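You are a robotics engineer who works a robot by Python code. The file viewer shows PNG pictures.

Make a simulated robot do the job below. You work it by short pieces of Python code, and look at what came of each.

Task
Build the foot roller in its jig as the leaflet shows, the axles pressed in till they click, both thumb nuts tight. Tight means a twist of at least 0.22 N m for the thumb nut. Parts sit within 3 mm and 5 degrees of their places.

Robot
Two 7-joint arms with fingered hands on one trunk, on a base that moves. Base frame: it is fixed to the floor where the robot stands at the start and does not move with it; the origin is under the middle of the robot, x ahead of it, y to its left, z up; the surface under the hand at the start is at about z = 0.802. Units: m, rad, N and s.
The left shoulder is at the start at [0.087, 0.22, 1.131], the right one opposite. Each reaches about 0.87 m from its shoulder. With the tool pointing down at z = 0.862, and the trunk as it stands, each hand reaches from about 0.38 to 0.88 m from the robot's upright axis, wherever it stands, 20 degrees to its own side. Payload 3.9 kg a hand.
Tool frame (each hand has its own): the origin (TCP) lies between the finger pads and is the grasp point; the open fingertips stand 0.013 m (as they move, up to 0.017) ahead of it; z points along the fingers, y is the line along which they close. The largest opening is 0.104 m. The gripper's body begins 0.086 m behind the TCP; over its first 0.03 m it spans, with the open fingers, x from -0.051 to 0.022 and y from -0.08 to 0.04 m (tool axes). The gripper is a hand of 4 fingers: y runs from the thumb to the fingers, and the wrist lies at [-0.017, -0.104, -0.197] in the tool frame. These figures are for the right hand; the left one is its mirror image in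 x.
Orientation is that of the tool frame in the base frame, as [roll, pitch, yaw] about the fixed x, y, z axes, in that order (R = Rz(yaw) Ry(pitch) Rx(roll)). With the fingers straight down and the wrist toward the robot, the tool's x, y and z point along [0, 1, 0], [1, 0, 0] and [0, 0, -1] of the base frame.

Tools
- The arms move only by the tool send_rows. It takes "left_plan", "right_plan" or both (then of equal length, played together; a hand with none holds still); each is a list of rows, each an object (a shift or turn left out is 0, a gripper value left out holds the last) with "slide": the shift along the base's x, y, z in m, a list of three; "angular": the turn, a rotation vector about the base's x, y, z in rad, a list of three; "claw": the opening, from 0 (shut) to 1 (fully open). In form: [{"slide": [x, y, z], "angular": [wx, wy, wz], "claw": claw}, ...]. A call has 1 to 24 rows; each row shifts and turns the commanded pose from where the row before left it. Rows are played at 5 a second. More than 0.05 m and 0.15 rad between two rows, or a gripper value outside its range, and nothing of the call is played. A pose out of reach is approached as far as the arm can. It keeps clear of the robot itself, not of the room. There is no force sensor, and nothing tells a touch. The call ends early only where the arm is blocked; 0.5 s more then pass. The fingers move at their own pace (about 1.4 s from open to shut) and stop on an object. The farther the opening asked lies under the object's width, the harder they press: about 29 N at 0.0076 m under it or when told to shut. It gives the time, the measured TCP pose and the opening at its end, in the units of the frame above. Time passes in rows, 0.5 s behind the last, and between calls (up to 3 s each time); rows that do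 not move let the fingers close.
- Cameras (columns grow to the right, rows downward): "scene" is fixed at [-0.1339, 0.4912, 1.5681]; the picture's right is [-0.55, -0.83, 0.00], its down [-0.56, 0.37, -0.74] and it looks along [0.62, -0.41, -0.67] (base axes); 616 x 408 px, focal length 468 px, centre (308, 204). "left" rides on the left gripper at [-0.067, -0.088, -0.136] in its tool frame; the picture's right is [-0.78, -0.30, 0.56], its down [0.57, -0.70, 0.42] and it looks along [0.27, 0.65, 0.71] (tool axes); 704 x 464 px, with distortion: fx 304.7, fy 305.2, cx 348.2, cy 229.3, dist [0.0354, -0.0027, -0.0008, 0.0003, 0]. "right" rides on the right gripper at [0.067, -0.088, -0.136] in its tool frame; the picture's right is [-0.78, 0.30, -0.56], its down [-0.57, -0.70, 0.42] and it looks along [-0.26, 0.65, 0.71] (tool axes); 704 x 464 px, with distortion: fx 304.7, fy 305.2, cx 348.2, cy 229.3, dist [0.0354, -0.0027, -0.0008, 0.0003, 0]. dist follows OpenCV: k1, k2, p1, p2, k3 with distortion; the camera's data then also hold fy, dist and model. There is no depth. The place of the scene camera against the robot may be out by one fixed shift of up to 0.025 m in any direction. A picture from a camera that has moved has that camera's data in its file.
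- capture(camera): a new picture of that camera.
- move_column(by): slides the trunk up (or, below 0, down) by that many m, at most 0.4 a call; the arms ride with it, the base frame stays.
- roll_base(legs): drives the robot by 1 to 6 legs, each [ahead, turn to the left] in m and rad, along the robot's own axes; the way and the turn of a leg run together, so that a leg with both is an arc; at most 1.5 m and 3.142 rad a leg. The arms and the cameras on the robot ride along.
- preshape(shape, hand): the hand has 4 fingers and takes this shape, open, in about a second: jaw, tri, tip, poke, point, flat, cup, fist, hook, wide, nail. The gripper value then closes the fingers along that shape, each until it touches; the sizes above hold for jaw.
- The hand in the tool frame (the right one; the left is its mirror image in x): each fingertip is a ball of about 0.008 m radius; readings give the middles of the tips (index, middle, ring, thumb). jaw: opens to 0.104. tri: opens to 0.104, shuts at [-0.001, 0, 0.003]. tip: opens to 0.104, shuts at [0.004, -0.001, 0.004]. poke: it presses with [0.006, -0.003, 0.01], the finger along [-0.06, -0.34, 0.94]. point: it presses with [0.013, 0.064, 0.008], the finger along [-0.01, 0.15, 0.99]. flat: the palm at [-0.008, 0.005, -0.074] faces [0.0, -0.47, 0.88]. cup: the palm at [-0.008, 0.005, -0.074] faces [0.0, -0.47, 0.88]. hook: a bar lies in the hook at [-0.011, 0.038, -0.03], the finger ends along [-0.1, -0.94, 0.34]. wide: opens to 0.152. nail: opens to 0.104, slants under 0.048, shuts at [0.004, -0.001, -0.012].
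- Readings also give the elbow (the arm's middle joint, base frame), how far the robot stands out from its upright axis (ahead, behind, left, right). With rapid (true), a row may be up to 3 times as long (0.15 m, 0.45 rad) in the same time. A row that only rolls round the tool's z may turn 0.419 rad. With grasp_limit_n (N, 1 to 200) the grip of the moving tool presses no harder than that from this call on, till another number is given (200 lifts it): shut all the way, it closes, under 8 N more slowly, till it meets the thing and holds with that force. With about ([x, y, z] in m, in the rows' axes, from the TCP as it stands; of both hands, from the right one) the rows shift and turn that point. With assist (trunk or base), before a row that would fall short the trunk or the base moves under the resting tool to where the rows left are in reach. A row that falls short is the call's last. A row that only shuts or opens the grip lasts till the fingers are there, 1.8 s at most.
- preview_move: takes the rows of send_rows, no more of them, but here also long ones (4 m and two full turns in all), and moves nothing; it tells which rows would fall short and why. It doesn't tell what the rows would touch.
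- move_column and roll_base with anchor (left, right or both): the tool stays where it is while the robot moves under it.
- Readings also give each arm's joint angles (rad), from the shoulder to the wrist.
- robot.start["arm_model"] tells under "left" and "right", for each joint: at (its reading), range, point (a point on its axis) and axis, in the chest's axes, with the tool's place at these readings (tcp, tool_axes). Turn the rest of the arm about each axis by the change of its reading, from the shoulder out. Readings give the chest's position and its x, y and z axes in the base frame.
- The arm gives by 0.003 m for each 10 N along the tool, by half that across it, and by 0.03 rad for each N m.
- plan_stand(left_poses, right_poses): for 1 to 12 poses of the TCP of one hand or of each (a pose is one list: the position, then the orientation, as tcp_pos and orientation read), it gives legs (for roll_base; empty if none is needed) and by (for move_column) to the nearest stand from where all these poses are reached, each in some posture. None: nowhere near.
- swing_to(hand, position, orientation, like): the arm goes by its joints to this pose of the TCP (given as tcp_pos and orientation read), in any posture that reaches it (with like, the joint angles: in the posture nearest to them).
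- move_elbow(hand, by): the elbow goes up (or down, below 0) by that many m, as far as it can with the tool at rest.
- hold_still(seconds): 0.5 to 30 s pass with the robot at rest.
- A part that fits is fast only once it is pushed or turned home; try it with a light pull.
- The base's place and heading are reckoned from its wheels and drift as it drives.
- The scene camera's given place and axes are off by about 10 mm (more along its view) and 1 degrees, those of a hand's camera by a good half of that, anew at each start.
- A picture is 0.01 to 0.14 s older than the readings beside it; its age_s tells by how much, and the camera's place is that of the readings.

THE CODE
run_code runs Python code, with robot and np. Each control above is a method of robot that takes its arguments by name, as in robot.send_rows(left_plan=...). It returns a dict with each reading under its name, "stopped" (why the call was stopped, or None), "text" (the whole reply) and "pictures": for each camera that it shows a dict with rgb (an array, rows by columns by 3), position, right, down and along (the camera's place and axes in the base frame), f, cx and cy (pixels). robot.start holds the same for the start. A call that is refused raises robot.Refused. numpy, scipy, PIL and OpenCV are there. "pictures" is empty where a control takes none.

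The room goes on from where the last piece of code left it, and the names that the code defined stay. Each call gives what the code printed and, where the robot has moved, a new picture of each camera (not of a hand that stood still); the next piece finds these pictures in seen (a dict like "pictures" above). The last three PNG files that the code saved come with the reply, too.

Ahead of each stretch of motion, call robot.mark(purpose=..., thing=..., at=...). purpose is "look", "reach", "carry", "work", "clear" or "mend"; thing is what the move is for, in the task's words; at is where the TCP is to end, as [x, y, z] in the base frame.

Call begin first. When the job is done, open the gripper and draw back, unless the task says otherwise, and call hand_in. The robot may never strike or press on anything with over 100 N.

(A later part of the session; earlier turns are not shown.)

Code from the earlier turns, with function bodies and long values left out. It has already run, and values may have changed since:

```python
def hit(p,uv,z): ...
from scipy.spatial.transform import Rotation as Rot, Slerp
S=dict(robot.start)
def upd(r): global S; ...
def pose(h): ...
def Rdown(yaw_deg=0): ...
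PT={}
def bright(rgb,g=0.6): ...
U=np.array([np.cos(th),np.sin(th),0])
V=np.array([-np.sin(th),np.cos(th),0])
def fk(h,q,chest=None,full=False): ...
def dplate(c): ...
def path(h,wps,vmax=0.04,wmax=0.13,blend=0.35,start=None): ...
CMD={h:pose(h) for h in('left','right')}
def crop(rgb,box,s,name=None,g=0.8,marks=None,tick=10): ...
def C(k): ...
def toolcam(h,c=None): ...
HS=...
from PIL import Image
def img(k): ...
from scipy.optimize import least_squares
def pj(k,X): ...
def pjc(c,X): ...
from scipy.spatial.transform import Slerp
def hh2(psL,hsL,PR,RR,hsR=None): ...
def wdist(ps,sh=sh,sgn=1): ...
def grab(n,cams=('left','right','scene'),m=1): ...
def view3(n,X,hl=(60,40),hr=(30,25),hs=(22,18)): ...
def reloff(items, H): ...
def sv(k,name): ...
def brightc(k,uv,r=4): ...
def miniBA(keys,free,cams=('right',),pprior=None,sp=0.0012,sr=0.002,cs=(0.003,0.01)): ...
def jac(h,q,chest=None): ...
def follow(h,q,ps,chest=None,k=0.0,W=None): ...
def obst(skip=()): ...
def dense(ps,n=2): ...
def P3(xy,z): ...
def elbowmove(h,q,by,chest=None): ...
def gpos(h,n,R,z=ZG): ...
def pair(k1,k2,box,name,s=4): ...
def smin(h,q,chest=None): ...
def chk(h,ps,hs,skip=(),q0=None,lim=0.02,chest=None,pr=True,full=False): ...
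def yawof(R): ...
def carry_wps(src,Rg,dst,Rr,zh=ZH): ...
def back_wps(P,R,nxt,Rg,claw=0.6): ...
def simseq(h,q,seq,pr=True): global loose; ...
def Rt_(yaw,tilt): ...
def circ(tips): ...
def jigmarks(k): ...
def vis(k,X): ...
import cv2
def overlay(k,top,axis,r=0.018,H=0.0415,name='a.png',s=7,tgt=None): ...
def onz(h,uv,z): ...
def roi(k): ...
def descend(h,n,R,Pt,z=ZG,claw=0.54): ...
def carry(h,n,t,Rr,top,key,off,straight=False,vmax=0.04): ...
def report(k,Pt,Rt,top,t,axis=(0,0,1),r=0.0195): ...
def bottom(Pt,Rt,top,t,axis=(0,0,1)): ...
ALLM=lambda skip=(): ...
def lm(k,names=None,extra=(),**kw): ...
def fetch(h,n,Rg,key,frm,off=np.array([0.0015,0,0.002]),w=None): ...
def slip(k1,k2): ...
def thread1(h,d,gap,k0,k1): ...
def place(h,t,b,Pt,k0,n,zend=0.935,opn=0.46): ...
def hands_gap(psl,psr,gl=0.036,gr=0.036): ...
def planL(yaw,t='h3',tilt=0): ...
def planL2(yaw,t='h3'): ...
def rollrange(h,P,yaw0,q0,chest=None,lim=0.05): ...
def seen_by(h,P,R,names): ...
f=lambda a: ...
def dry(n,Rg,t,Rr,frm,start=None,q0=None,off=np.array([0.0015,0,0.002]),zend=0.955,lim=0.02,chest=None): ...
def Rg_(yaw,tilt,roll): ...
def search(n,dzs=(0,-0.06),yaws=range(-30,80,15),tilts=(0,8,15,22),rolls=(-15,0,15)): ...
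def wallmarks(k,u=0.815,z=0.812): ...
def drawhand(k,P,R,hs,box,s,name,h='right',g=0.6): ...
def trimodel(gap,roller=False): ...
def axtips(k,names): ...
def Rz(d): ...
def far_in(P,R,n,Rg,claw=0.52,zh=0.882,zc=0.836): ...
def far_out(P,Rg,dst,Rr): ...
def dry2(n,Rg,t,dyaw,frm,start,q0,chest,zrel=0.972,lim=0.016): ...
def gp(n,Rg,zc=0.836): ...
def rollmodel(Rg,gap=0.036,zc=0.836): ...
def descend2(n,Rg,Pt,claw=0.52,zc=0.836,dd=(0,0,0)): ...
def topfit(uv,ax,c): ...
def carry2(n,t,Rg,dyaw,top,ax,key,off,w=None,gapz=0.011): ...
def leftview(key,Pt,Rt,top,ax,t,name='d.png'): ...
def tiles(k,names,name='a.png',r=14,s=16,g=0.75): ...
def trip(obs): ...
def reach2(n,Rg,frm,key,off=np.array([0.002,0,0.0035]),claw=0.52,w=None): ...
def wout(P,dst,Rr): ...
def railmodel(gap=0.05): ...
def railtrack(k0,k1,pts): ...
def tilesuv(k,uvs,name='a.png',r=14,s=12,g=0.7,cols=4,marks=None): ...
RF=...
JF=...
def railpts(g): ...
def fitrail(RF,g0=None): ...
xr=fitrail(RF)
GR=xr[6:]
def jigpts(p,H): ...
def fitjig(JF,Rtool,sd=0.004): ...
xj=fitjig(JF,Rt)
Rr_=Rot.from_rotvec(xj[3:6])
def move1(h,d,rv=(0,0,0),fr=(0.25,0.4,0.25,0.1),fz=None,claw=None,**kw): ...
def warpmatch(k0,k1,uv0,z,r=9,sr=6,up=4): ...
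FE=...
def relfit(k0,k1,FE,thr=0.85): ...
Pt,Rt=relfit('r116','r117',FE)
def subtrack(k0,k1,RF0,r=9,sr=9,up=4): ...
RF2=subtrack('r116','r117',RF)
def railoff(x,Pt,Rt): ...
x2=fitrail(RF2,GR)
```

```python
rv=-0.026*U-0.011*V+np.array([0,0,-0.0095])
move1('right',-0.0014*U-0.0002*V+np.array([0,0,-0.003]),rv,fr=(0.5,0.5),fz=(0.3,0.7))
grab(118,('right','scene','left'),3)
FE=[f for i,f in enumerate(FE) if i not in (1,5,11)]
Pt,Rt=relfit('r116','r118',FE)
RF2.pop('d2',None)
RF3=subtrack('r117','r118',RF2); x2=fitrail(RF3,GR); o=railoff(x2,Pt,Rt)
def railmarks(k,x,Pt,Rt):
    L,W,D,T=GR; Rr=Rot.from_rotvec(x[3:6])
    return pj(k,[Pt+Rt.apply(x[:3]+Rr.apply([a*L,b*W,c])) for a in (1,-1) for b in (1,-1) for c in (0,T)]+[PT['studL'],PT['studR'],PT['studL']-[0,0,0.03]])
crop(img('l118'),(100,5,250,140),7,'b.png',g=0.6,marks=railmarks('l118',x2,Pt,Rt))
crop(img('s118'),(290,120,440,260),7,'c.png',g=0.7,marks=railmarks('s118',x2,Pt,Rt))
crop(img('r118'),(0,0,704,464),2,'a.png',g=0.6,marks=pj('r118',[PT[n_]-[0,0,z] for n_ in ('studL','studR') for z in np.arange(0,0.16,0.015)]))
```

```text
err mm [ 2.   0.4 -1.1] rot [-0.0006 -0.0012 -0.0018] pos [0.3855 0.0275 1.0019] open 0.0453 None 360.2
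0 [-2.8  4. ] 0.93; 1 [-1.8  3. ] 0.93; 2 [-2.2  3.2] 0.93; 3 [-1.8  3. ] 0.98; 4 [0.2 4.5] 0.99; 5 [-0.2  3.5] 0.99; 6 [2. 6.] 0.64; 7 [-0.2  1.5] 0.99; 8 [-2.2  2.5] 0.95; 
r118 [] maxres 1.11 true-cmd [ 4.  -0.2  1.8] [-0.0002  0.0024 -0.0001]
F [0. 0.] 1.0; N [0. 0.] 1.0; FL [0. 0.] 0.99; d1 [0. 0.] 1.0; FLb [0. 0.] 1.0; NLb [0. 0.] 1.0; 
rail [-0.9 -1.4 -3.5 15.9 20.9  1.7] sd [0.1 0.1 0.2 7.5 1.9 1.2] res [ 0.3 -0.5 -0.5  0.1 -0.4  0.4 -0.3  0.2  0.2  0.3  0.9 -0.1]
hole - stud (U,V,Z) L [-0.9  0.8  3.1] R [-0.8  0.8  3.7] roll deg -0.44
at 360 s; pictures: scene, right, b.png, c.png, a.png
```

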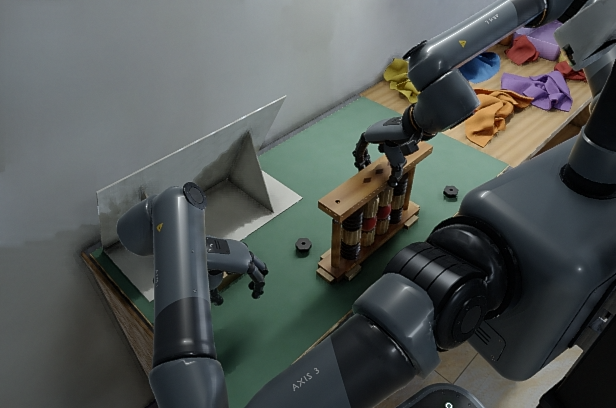

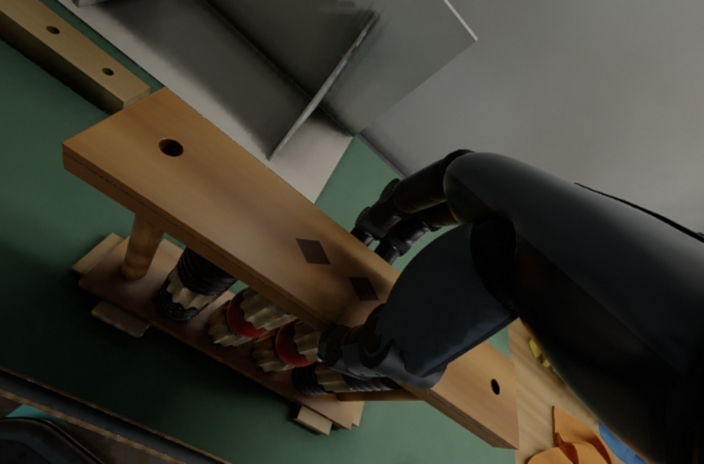

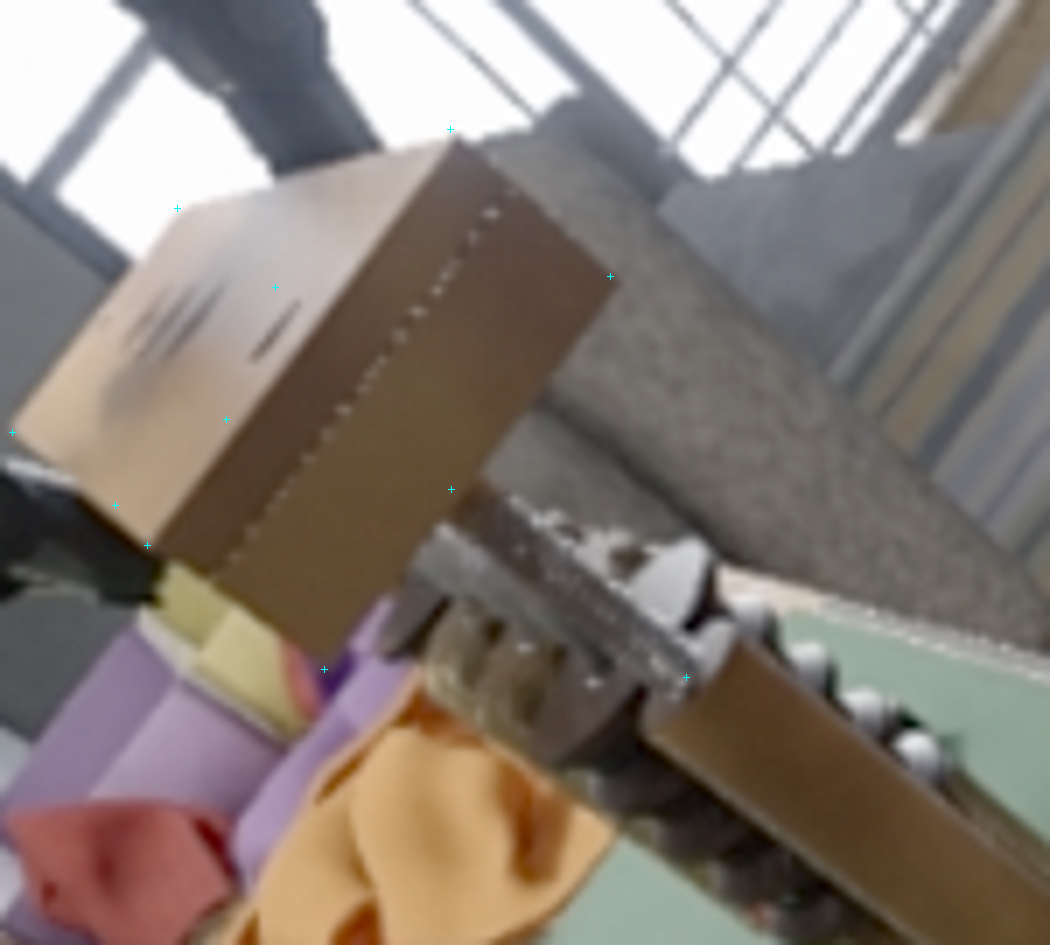

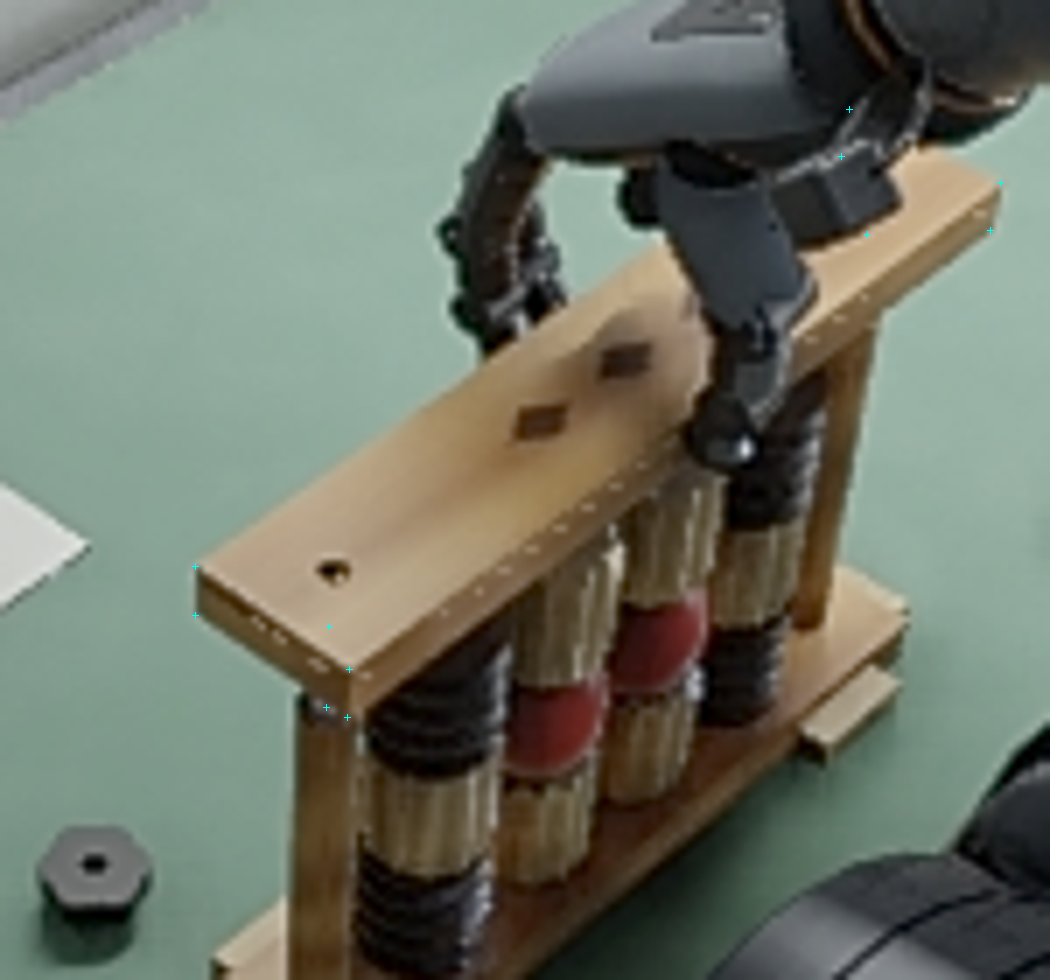

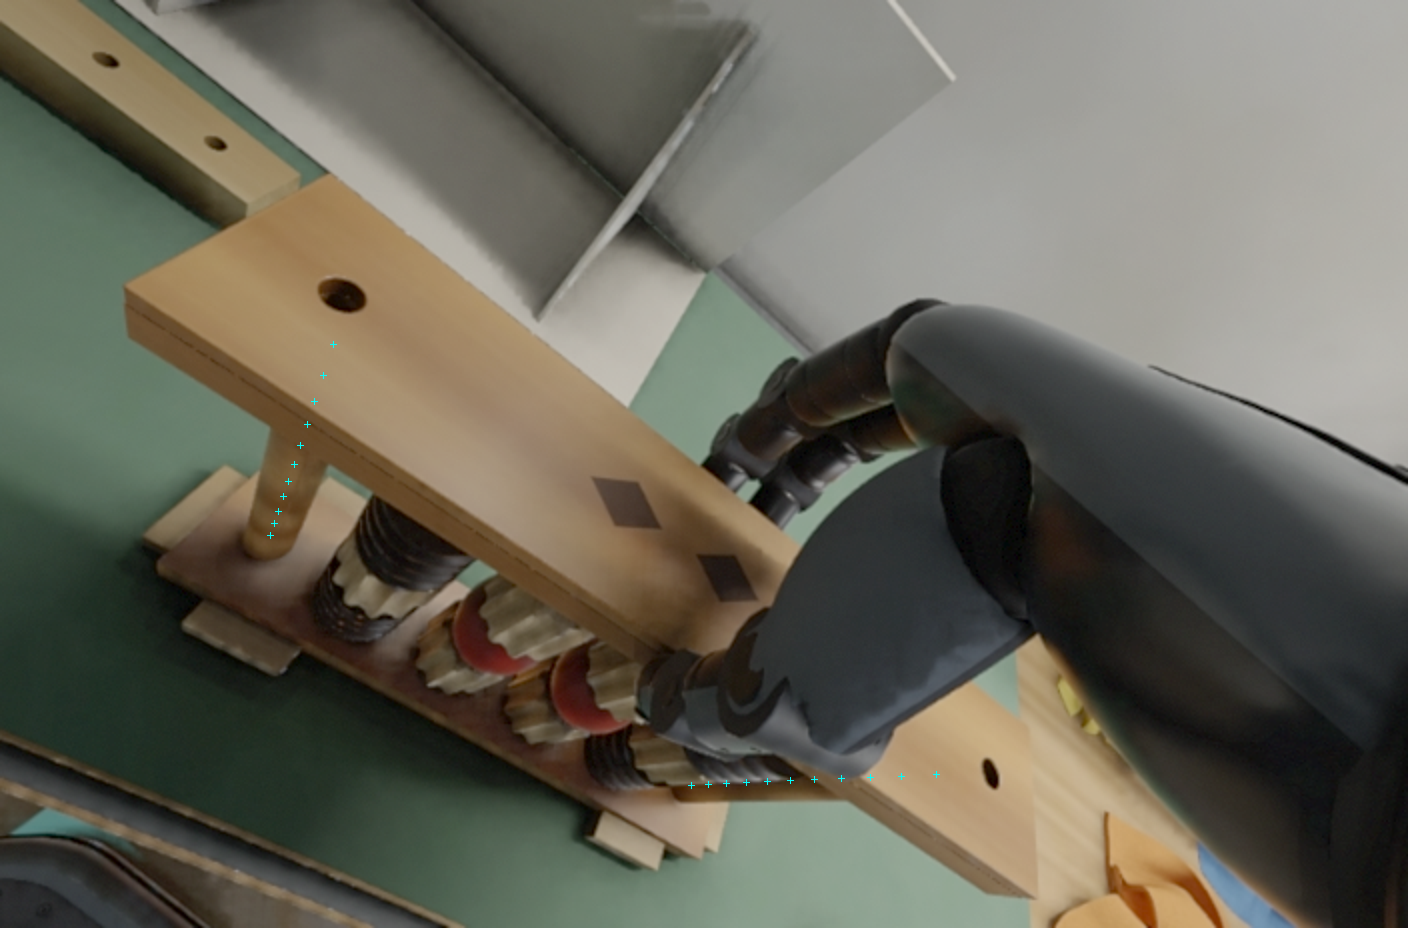

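```python
move1('right',0.0006*U-0.0007*V+np.array([0,0,-0.011]),fr=(0.7,0.3,0,0,0),fz=(0.1,0.18,0.22,0.25,0.25))
grab(119,('right','left'),2)
Pt,Rt=relfit('r116','r119',FE)
RF4=subtrack('r118','r119',RF3); x2=fitrail(RF4,GR); o=railoff(x2,Pt,Rt)
crop(img('l119'),(100,5,250,140),7,'b.png',g=0.6,marks=railmarks('l119',x2,Pt,Rt))
crop(img('r119'),(0,0,704,464),2,'a.png',g=0.6,marks=pj('r119',[PT[n_]-[0,0,z] for n_ in ('studL','studR') for z in np.arange(0,0.16,0.015)]))
```

```text
err mm [ 1.5 -0.3  0.8] rot [-0.0006 -0.0012 -0.0018] pos [0.3857 0.0263 0.9928] open 0.0454 None 361.5
0 [-1.8  2.5] 0.94; 1 [-1.   1.2] 0.94; 2 [-1.2  1.2] 0.97; 3 [-1.   0.5] 0.97; 4 [0.5 2.5] 0.99; 5 [-0.2  1.8] 0.99; 6 [4.5 6. ] 0.42; 7 [-0.5  0.2] 0.98; 8 [-2.   1.2] 0.91; 
r119 [] maxres 1.35 true-cmd [ 4.6 -0.3  2.5] [-0.0021  0.0022  0.0008]
F [0. 0.] 1.0; N [-0.25 -0.25] 0.99; FL [-0.25 -0.25] 1.0; d1 [0.25 0.  ] 1.0; FLb [-0.25  0.  ] 1.0; NLb [-0.5 -0.5] 1.0; 
rail [-1.  -1.4 -3.5 15.6 23.2  0.1] sd [0.1 0.1 0.2 7.5 1.9 1.2] res [ 0.4 -0.8 -0.6  0.1 -0.4  0.8 -0.4  0.3  0.1  0.2  1.2 -0. ]
hole - stud (U,V,Z) L [-0.  -0.1 -7.2] R [ 0.6 -0.1 -6.6] roll deg -0.44
at 362 s; pictures: scene, right, b.png, a.png
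```

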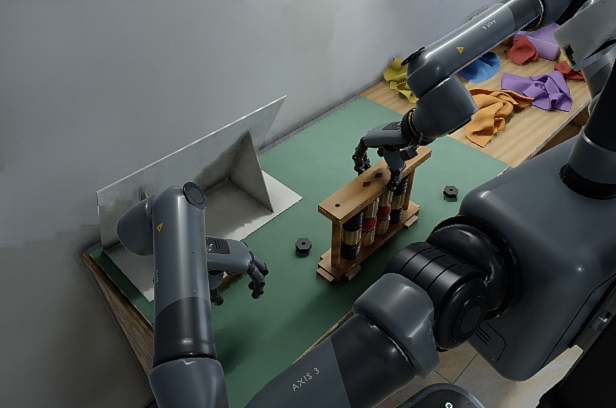

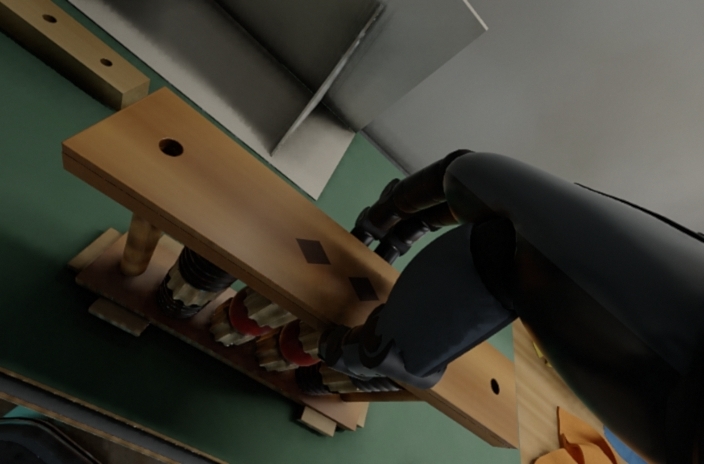

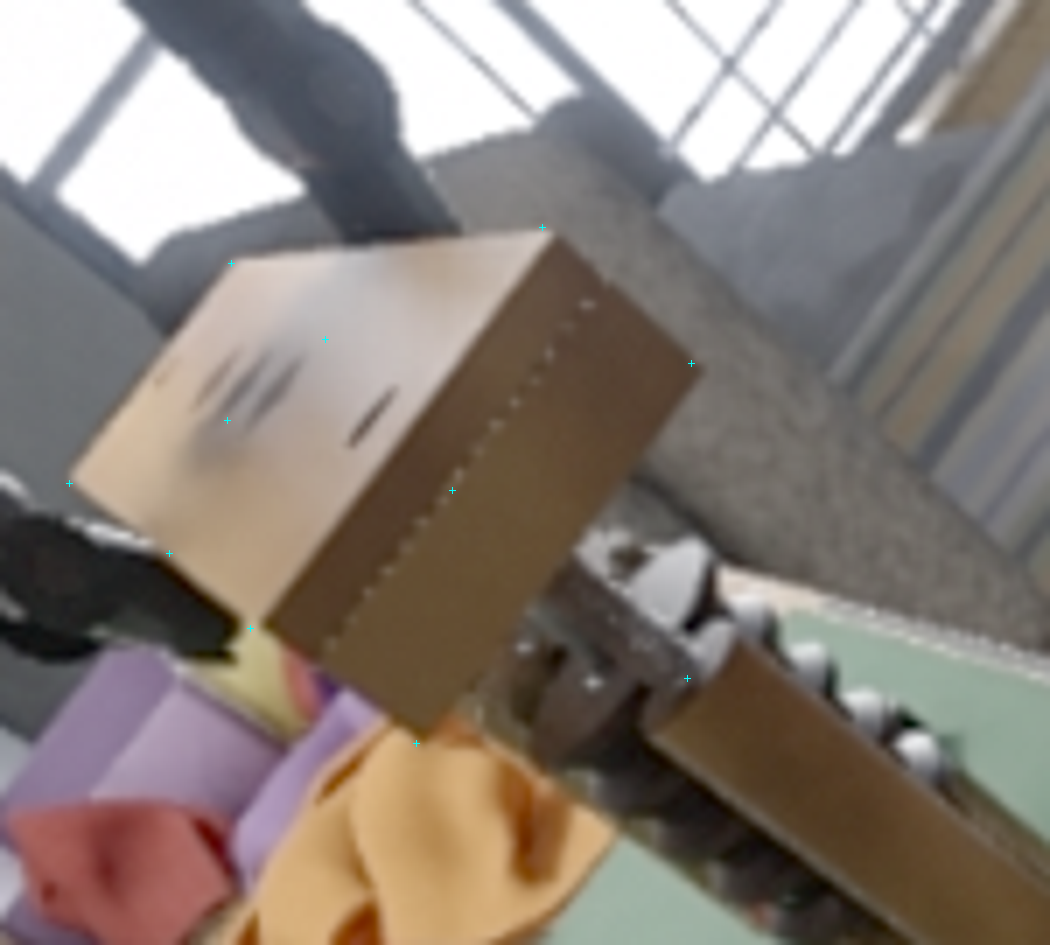

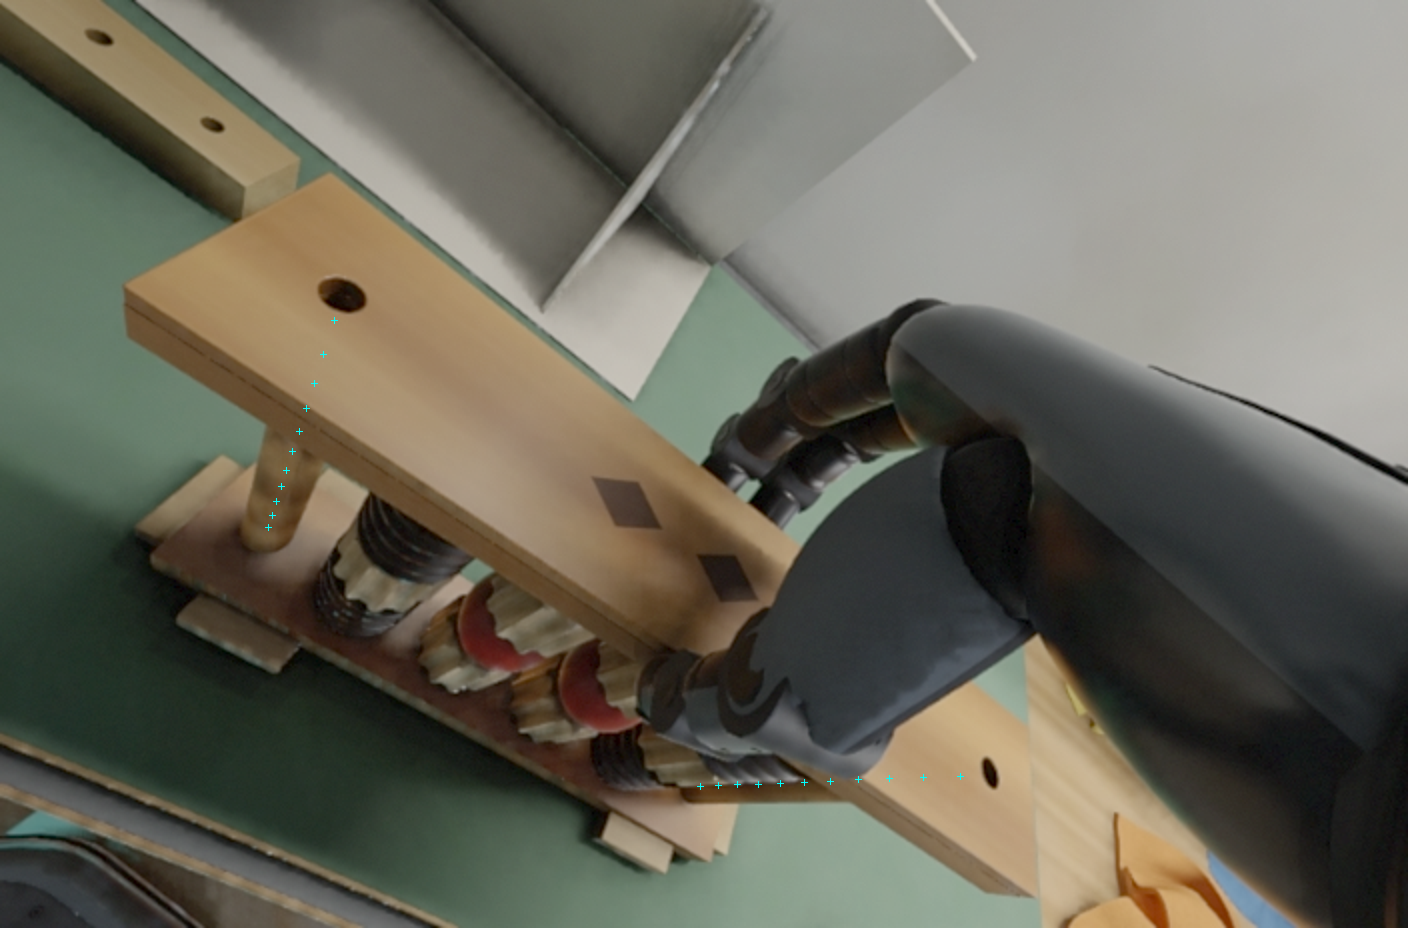

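```python
move1('right',-0.0002*U+np.array([0,0,-0.0255]),fr=(1,0,0,0,0,0,0,0),fz=np.array([3,5,4,3,3,3,2.5,2])/25.5)
grab(120,('right','left','scene'),2)
Pt,Rt=relfit('r116','r120',FE)
RF5=subtrack('r119','r120',{k_:v for k_,v in RF4.items() if k_!='F'}); x2=fitrail(RF5,GR); o=railoff(x2,Pt,Rt)
crop(img('l120'),(120,25,270,160),7,'b.png',g=0.6,marks=railmarks('l120',x2,Pt,Rt))
crop(img('r120'),(0,0,704,464),2,'a.png',g=0.6,marks=pj('r120',[PT[n_] for n_ in ('studL','studR')]))
crop(img('s120'),(290,130,440,270),7,'c.png',g=0.7,marks=railmarks('s120',x2,Pt,Rt))
```

```text
err mm [2.  0.5 3.5] rot [ 0.0008 -0.003  -0.0037] pos [0.386 0.027 0.97 ] open 0.0454 None 363.3
0 [-1.5  2.2] 0.89; 1 [0.  0.8] 0.92; 2 [-1.2  0.5] 0.92; 3 [-2.2 -0.2] 0.97; 4 [-4.5  3.8] 0.41; 5 [0.2 2.5] 1.0; 6 [-6. -6.] 0.0; 7 [-1.   0.5] 0.96; 8 [-2.2 -6. ] 0.2; 
r120 [] maxres 1.46 true-cmd [4.9 0.  5.2] [-0.0022  0.0005 -0.0021]
N [-2.5 -2.5] 0.5; FL [ 0.5  -1.25] 0.99; d1 [ 1.   -0.25] 1.0; FLb [ 0. -1.] 1.0; NLb [ 0.5  -0.25] 1.0; 
rail [-1.3 -1.2 -3.9 25.7 29.1 -1.8] sd [ 0.2  0.2  0.4 13.4  2.6  1.8] res [ 0.   0.  -0.2  0.4  0.1 -0.2  0.1 -0.2]
hole - stud (U,V,Z) L [  0.3  -0.1 -29. ] R [  0.7  -0.1 -29.7] roll deg -0.92
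at 363 s; pictures: scene, right, b.png, a.png, c.png
```

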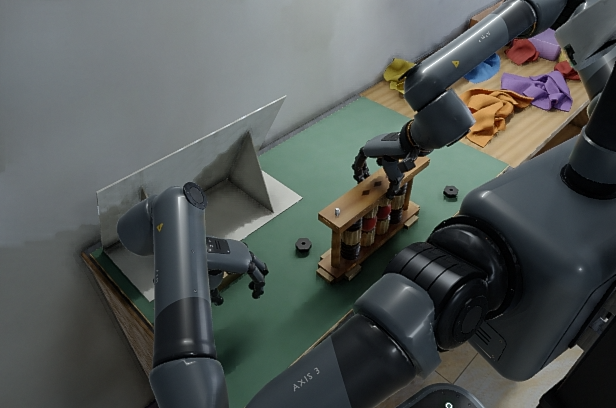

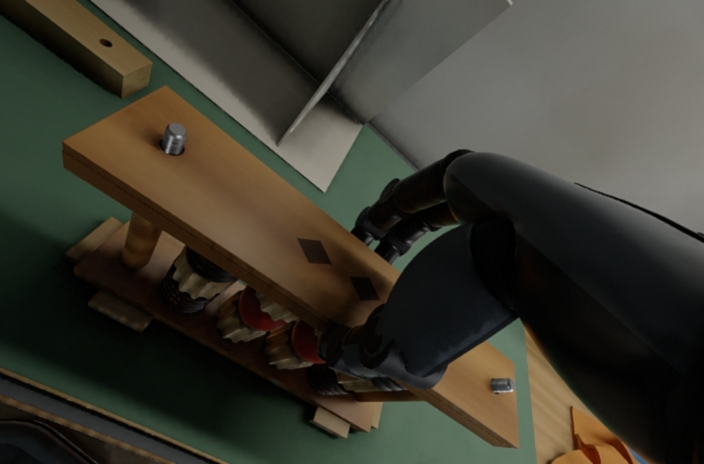

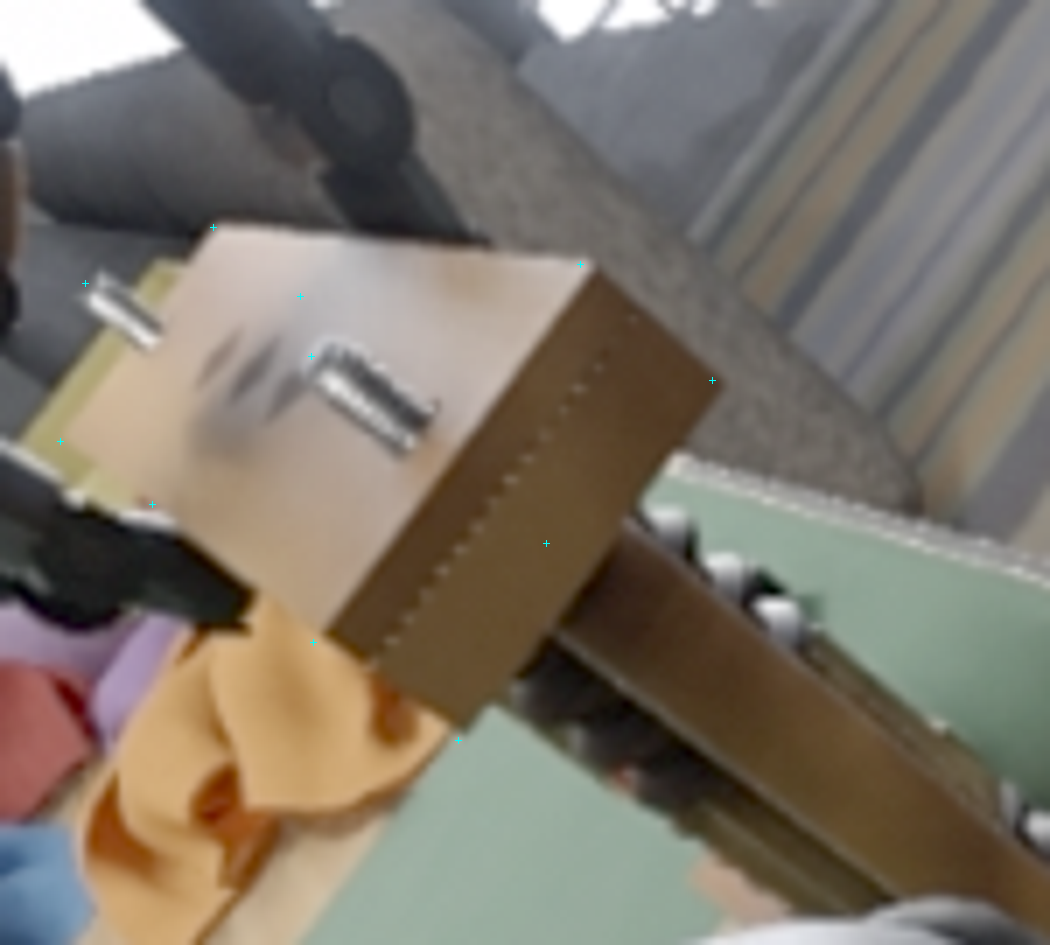

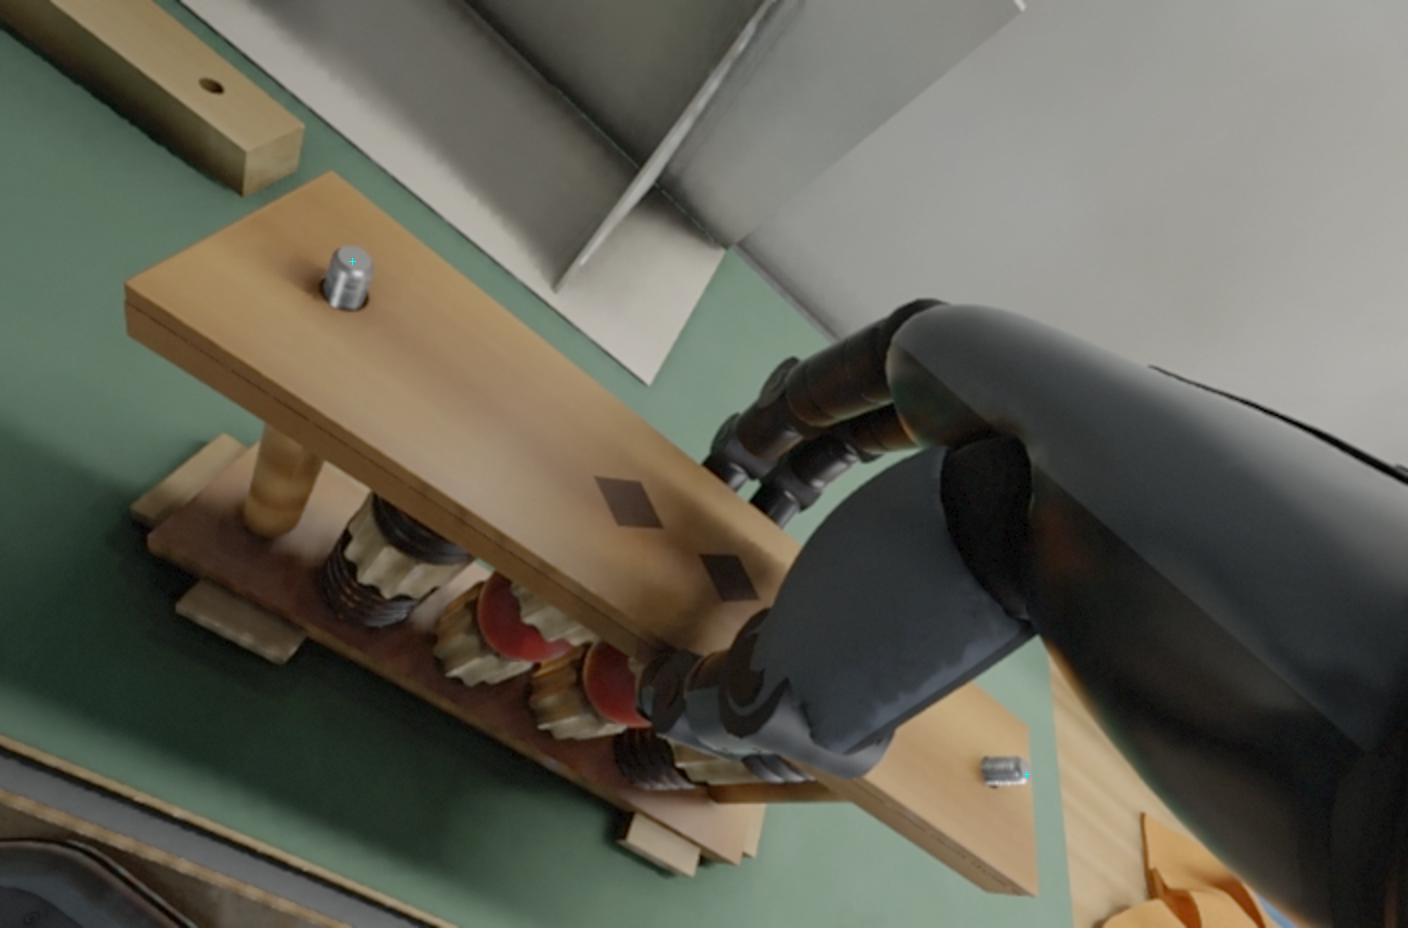

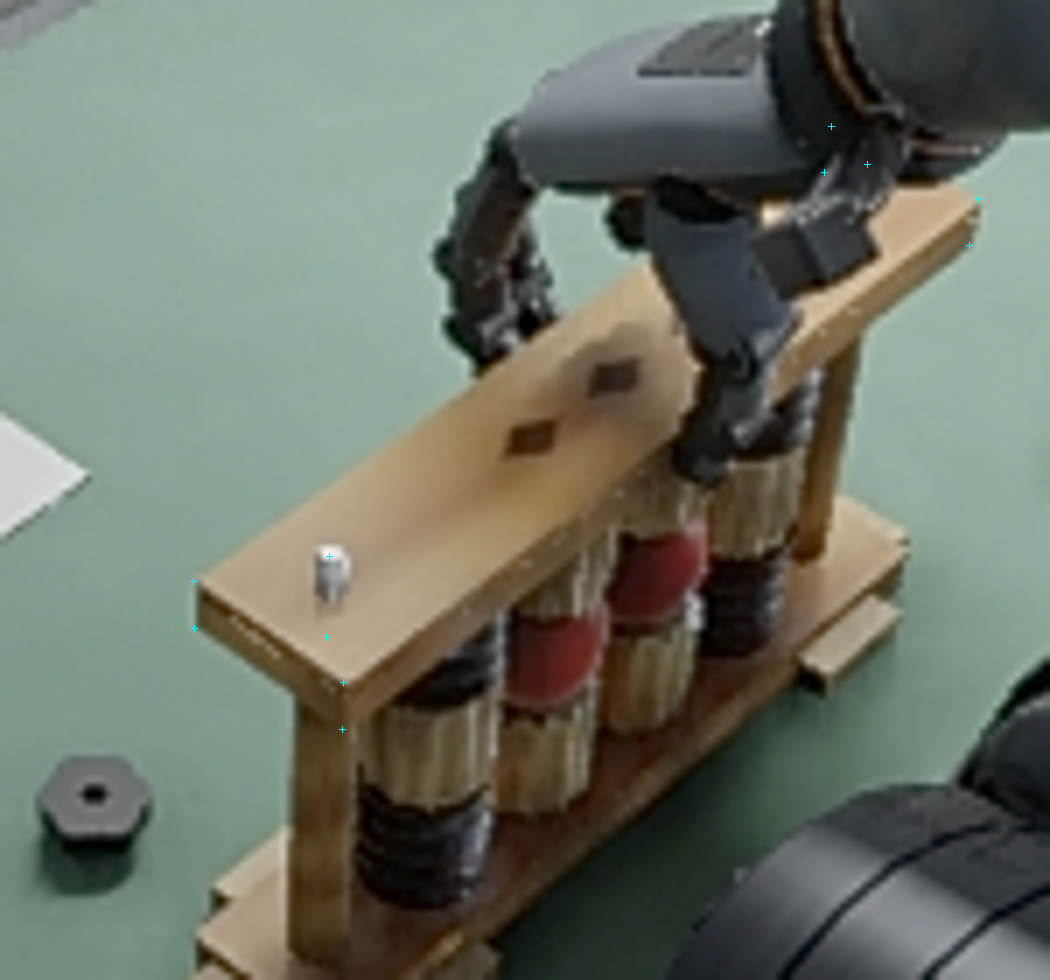

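```python
s=least_squares(lambda z: pj('r116',P3(PT['studL'],z[0]))[0]-np.array([108.0,246.5]),[0.957]); print('shoulder z',s.x,s.fun,'below tip',PT['studL'][2]-s.x)
def ortho(k,c,z,half=0.03,res=0.0001,g=0.55):
    g_=np.arange(-half,half,res); X,Y=np.meshgrid(-g_,-g_,indexing='ij')
    P=np.stack([c[0]+X,c[1]+Y,np.full_like(X,z)],-1).reshape(-1,3); uv=pj(k,P).reshape(len(g_),len(g_),2).astype(np.float32)
    im=cv2.remap(np.array(bright(img(k),g)),uv[...,0],uv[...,1],cv2.INTER_CUBIC); n=len(g_)//2
    for a in range(0,360,30): cv2.circle(im,(int(n-0.0175/res*np.sin(np.radians(a))),int(n-0.0175/res*np.cos(np.radians(a)))),2,(0,255,255) if a%60==0 else (255,255,0),-1)
    cv2.drawMarker(im,(n,n),(0,255,255),cv2.MARKER_CROSS,9,1); return im
Image.fromarray(np.hstack([ortho('r103',PT['nutL'],0.831,0.025),ortho('r95',PT['nutL'],0.831,0.025),ortho('r103',PT['nutR'],0.831,0.025)])).save('a.png')
```

```text
shoulder z [0.9557] [0.2867 0.0151] below tip [0.0317]
at 363 s; pictures: a.png
```

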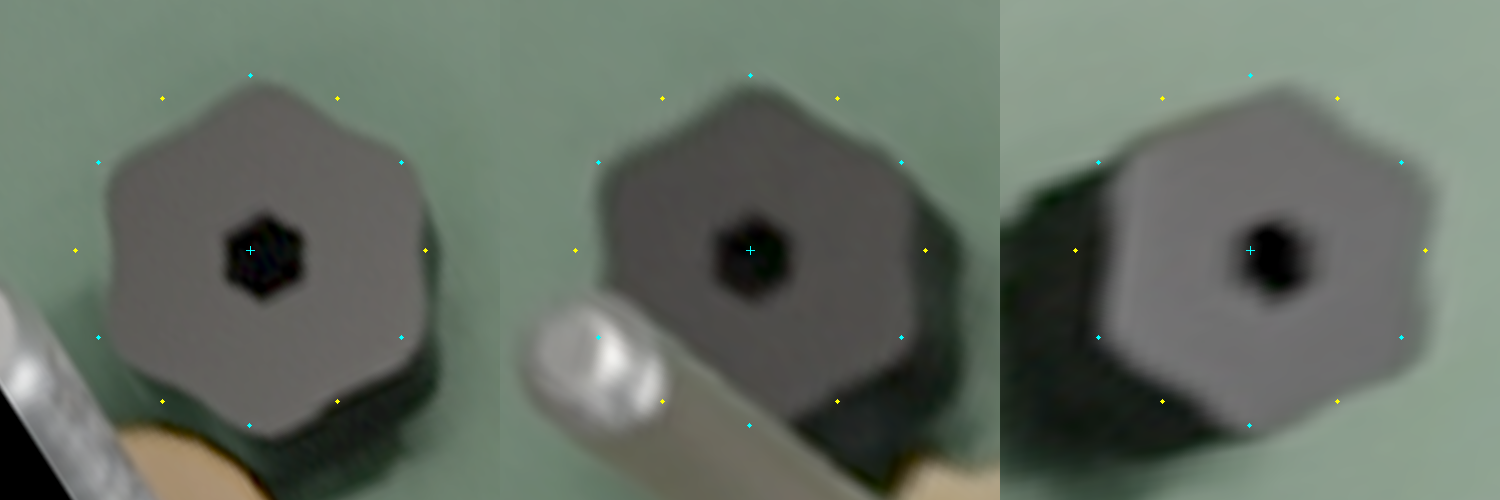

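```python
def ringov(k,items,box,s,name=None,g=0.6):
    im=crop(img(k),box,s,None,g)
    for c,r_,col in items:
        pts=pj(k,[c+r_*np.array([np.cos(t),np.sin(t),0]) for t in np.linspace(0,2*np.pi,36,endpoint=False)])
        for p in np.round((pts-box[:2]+0.5)*s-0.5).astype(int): cv2.circle(im,tuple(int(x) for x in p),1,col,-1)
    if name: Image.fromarray(im).save(name)
    return im
cy,ye,mg_=(0,255,255),(255,255,0),(255,0,255)
sL=PT['studL']
lm('r108a',[],extra=[('studL',(192.7,227.3),0.2),('th1',(271.3,280.7),0.2)])
lm('r116',['ab3','ab4'])
it=[(sL,0.003,cy),(sL-[0,0,0.0317],0.01,ye),(sL-[0,0,0.0317],0.004,ye)]
a=ringov('r108a',it,(140,215,210,295),10); b_=ringov('r116',it,(75,200,145,280),10)
Image.fromarray(np.hstack([a,b_])).save('a.png')
it=[(sL,0.003,cy),(sL-[0,0,0.012],0.00475,ye)]; sR=PT['studR']
a=ringov('r120',it,(150,115,200,165),14); b_=ringov('r120',[(sR,0.003,cy),(sR-[0,0,0.012],0.00475,ye)],(478,360,528,410),14)
Image.fromarray(np.hstack([a,b_])).save('b.png')
```

```text
r108a [] maxres 0.07 true-cmd [-2.6 23.6 18. ] [ 0.0836 -0.2745 -0.3346]
r116 ['ab3', 'ab4'] maxres 0.24 true-cmd [32.4  2.2 53.3] [ 0.0191  0.0134 -0.0009]
at 363 s; pictures: a.png, b.png
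```

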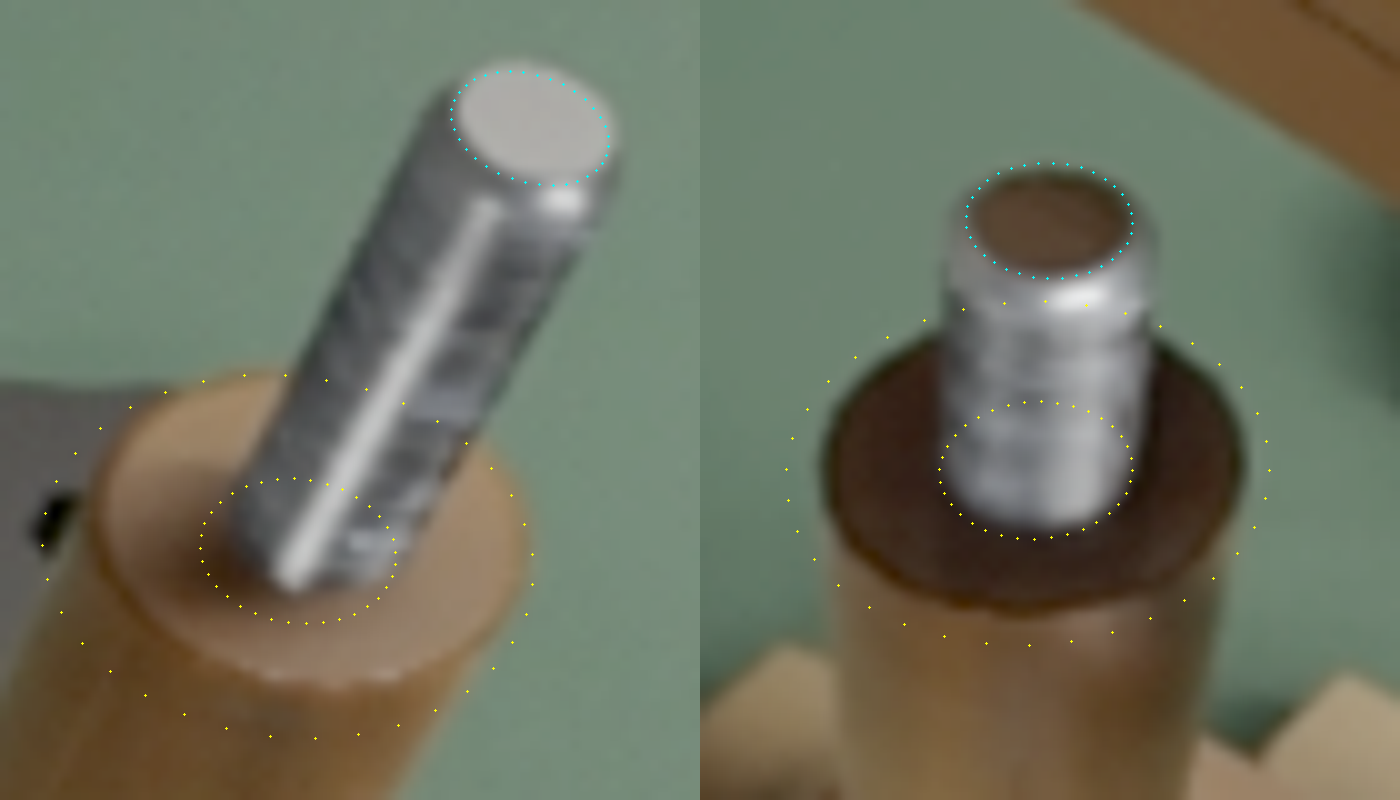

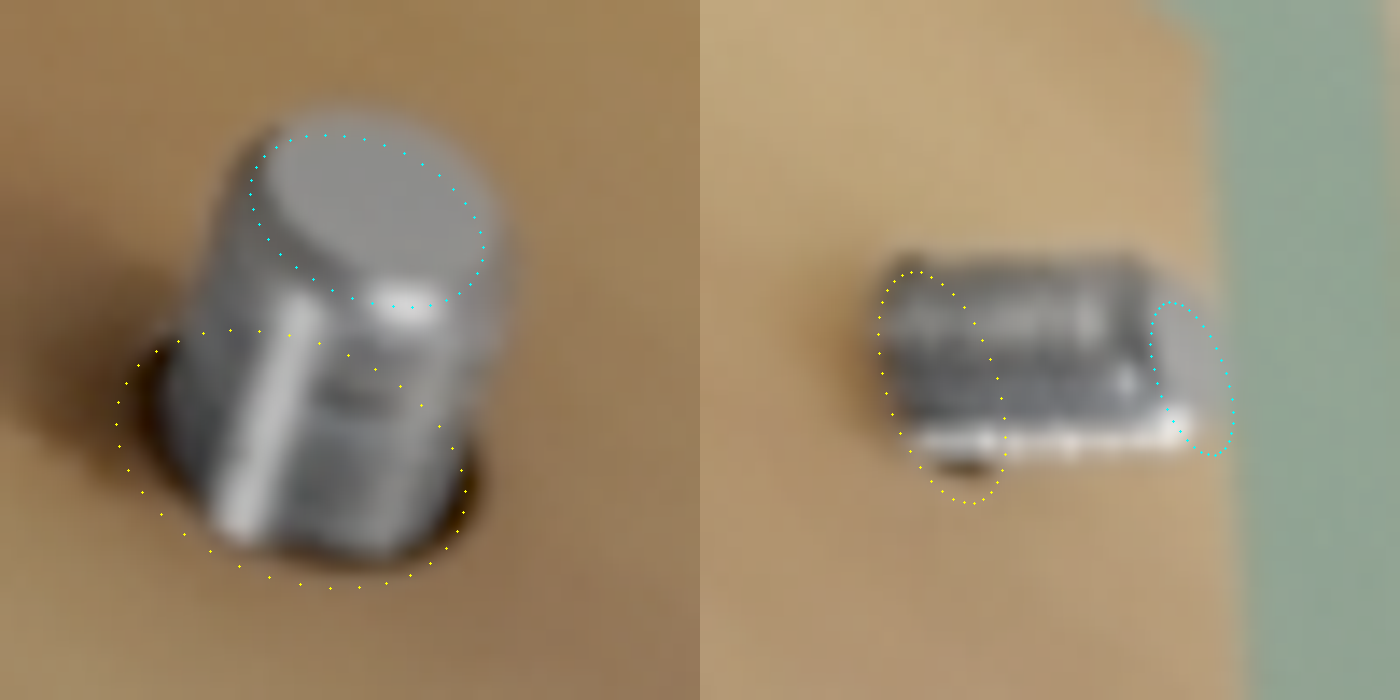

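```python
_ob0=obst
def obst(skip=()):
    o=_ob0(skip); JC=(PT['studL']+PT['studR'])/2; e=(PT['studL']-PT['studR'])[:2]; e/=np.linalg.norm(e); nn=np.array([e[1],-e[0]])
    if 'top' not in skip:
        o+=[('top',JC[:2]+t*e,0.957,0.9755,0.0275) for t in np.linspace(-0.113,0.113,17)]+[('top',JC[:2]+a*0.133*e+b*0.02*nn,0.957,0.9755,0.008) for a in (1,-1) for b in (1,-1)]
    o+=[('base',JC[:2]+t*e,0.812,0.831,0.043) for t in np.linspace(-0.115,0.115,9)]
    return o
def clear(h,poses,obst,hs=None):
    hs=HS if hs is None else hs; out={}
    for P,R in poses:
        c=P+R.apply(hs[:,:3]*[1 if h=='left' else -1,1,1]); r_=hs[:,3]
        dd=[('plate',dplate(c+[0.003,0,-0.009])-r_),('wall',0.815-c@U-r_),('table',c[:,2]-r_-0.812)]
        for n,xy,z0,z1,rr in obst:
            dh=np.maximum(np.linalg.norm(c[:,:2]-xy,axis=1)-rr,0); dz=c[:,2]-np.clip(c[:,2],z0,z1); dd.append((n,np.hypot(dh,dz)-r_))
        for n,v in dd:
            if n not in out or v.min()<out[n][0]: out[n]=(round(float(v.min()),3),int(v.argmin()))
    return out
def armclear(h,q,obst,chest=None):
    o=fk(h,q,chest,full=True); pts=np.array(o[2]); E=pts[3]; W=pts[5]
    cs=np.array([E+(W-E)*t for t in np.linspace(0,1,12)]); out=[]
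    for n,xy,z0,z1,rr in obst:
        dh=np.linalg.norm(cs[:,:2]-xy,axis=1); dz=np.maximum(cs[:,2]-z1,0)
        out.append((round(float((np.hypot(np.maximum(dh-rr,0),dz)-0.045).min()),3),n))
    out.append((round(float(dplate(cs).min()-0.05),3),'plate')); return min(out)
def hgap(psr,gr=0.05):
    A=trimodel(0.048); B=trimodel(gr); a=CMD['left']; ca=a[0]+a[1].apply(A[:,:3]); m=9
    for b in psr:
        cb=b[0]+b[1].apply(B[:,:3]*[-1,1,1]); m=min(m,(np.linalg.norm(ca[:,None]-cb[None],axis=2)-A[:,3][:,None]-B[:,3][None]).min())
    return round(m,3)
P,R=CMD['right']; q0=np.array(S['right_joint angles']); print(q0)
for by in (0,0.05,0.07,0.09):
  q1=elbowmove('right',q0,by)
  for yaw in (-60,-120,-180):
    Rn=Rdown(yaw); sl=Slerp([0,0.5,1],Rot.concatenate([R,Rdown((yaw+12)/2),Rn])); N=PT['nutL']
    w=[(P3(P,1.003),R,0.62),(P3(P+0.03*U+0.03*V,1.025),sl(0.15),0.5),(P3(N+0.025*U-0.03*V,1.01),sl(0.5),0.5),(P3(N+0.01*U,0.95),sl(0.95),0.5),(P3(N,0.865),Rn,0.5),(P3(N,0.8295),Rn,0.5)]
    _,ps=path('right',w); print(by,yaw,'left gap',hgap(ps),end=' '); chk('right',ps[2:],trimodel(0.05),['nutL','h1','h2','h3','h4','sth1','sth2','sth3','sth4'],follow('right',q1,ps[:3])[-1],lim=0.03)
```

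```text
[ 1.862  0.908 -1.464  2.239 -1.916  1.33  -1.536]
0 -60 left gap 0.028 r 13 rows mg 0.18 q6 @ 8 err 0.0 sig 0.314 fore (0.03, 'studL') {'postL': (0.023, 20), 'studL': (0.029, 20), 'top': (0.005, 20)} [1.75, -0.1, -1.67, 0.99, -1.7, 1.72, -0.69] E [0.34, -0.07, 1.16]
0 -120 left gap 0.055 r 20 rows mg 0.0 q6 @ 11 err 0.021 sig 0.032 fore (0.039, 'studL') {'plate': (0.023, 21), 'postL': (0.018, 14), 'studL': (0.026, 14), 'top': (0.004, 14), 'base': (0.005, 6)} [1.63, -0.4, -1.86, 0.12, -1.18, 1.98, -0.23] E [0.29, -0.02, 1.1]
0 -180 left gap 0.095 r 28 rows mg 0.0 q6 @ 11 err 0.039 sig 0.007 fore (0.008, 'plate') {'plate': (-0.001, 24), 'postL': (0.022, 2), 'top': (0.008, 7), 'base': (0.003, 1)} [1.67, -0.11, -2.12, 0.53, -0.35, 1.63, 0.71] E [0.35, -0.08, 1.12]
0.05 -60 left gap 0.028 r 13 rows mg 0.28 q2 @ 12 err 0.0 sig 0.308 fore (0.037, 'studL') {'postL': (0.023, 20), 'studL': (0.029, 20), 'top': (0.005, 20)} [1.89, -0.13, -1.85, 0.98, -1.46, 1.6, -0.69] E [0.33, -0.05, 1.18]
0.05 -120 left gap 0.055 r 20 rows mg 0.0 q6 @ 14 err 0.02 sig 0.03 fore (0.039, 'studL') {'plate': (0.023, 21), 'postL': (0.018, 14), 'studL': (0.026, 14), 'top': (0.004, 14), 'base': (0.005, 6)} [1.64, -0.4, -1.98, 0.12, -1.06, 1.98, -0.23] E [0.29, -0.02, 1.1]
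0.05 -180 left gap 0.095 r 28 rows mg 0.0 q6 @ 13 err 0.043 sig 0.007 fore (0.008, 'plate') {'plate': (-0.001, 24), 'postL': (0.022, 2), 'top': (0.008, 7), 'base': (0.003, 1)} [1.69, -0.11, -2.17, 0.55, -0.29, 1.62, 0.7] E [0.34, -0.08, 1.13]
0.07 -60 left gap 0.028 r 13 rows mg 0.26 q2 @ 12 err 0.0 sig 0.306 fore (0.038, 'top') {'postL': (0.023, 20), 'studL': (0.029, 20), 'top': (0.005, 20)} [1.95, -0.14, -1.92, 0.99, -1.36, 1.55, -0.7] E [0.32, -0.05, 1.19]
0.07 -120 left gap 0.055 r 20 rows mg 0.0 q6 @ 15 err 0.02 sig 0.03 fore (0.039, 'studL') {'plate': (0.023, 21), 'postL': (0.018, 14), 'studL': (0.026, 14), 'top': (0.004, 14), 'base': (0.005, 6)} [1.65, -0.4, -2.05, 0.13, -0.98, 1.97, -0.23] E [0.29, -0.02, 1.1]
0.07 -180 left gap 0.095 r 28 rows mg 0.0 q6 @ 14 err 0.039 sig 0.018 fore (0.008, 'plate') {'plate': (-0.001, 24), 'postL': (0.022, 2), 'top': (0.008, 7), 'base': (0.003, 1)} [1.71, -0.12, -2.21, 0.56, -0.25, 1.61, 0.69] E [0.34, -0.08, 1.13]
0.09 -60 left gap 0.028 r 13 rows mg 0.24 q2 @ 12 err 0.0 sig 0.303 fore (0.039, 'top') {'postL': (0.023, 20), 'studL': (0.029, 20), 'top': (0.005, 20)} [2.02, -0.16, -2.0, 0.99, -1.24, 1.5, -0.71] E [0.32, -0.04, 1.21]
0.09 -120 left gap 0.055 r 20 rows mg 0.0 q6 @ 15 err 0.019 sig 0.03 fore (0.04, 'studL') {'plate': (0.023, 21), 'postL': (0.018, 14), 'studL': (0.026, 14), 'top': (0.004, 14), 'base': (0.005, 6)} [1.66, -0.4, -2.15, 0.14, -0.86, 1.96, -0.23] E [0.3, -0.02, 1.1]
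0.09 -180 left gap 0.095 r 28 rows mg 0.0 q6 @ 15 err 0.033 sig 0.023 fore (0.008, 'plate') {'plate': (-0.001, 24), 'postL': (0.022, 2), 'top': (0.008, 7), 'base': (0.003, 1)} [1.71, -0.12, -2.21, 0.56, -0.25, 1.61, 0.69] E [0.34, -0.08, 1.13]
at 363 s; pictures: none, as the robot has not moved
```

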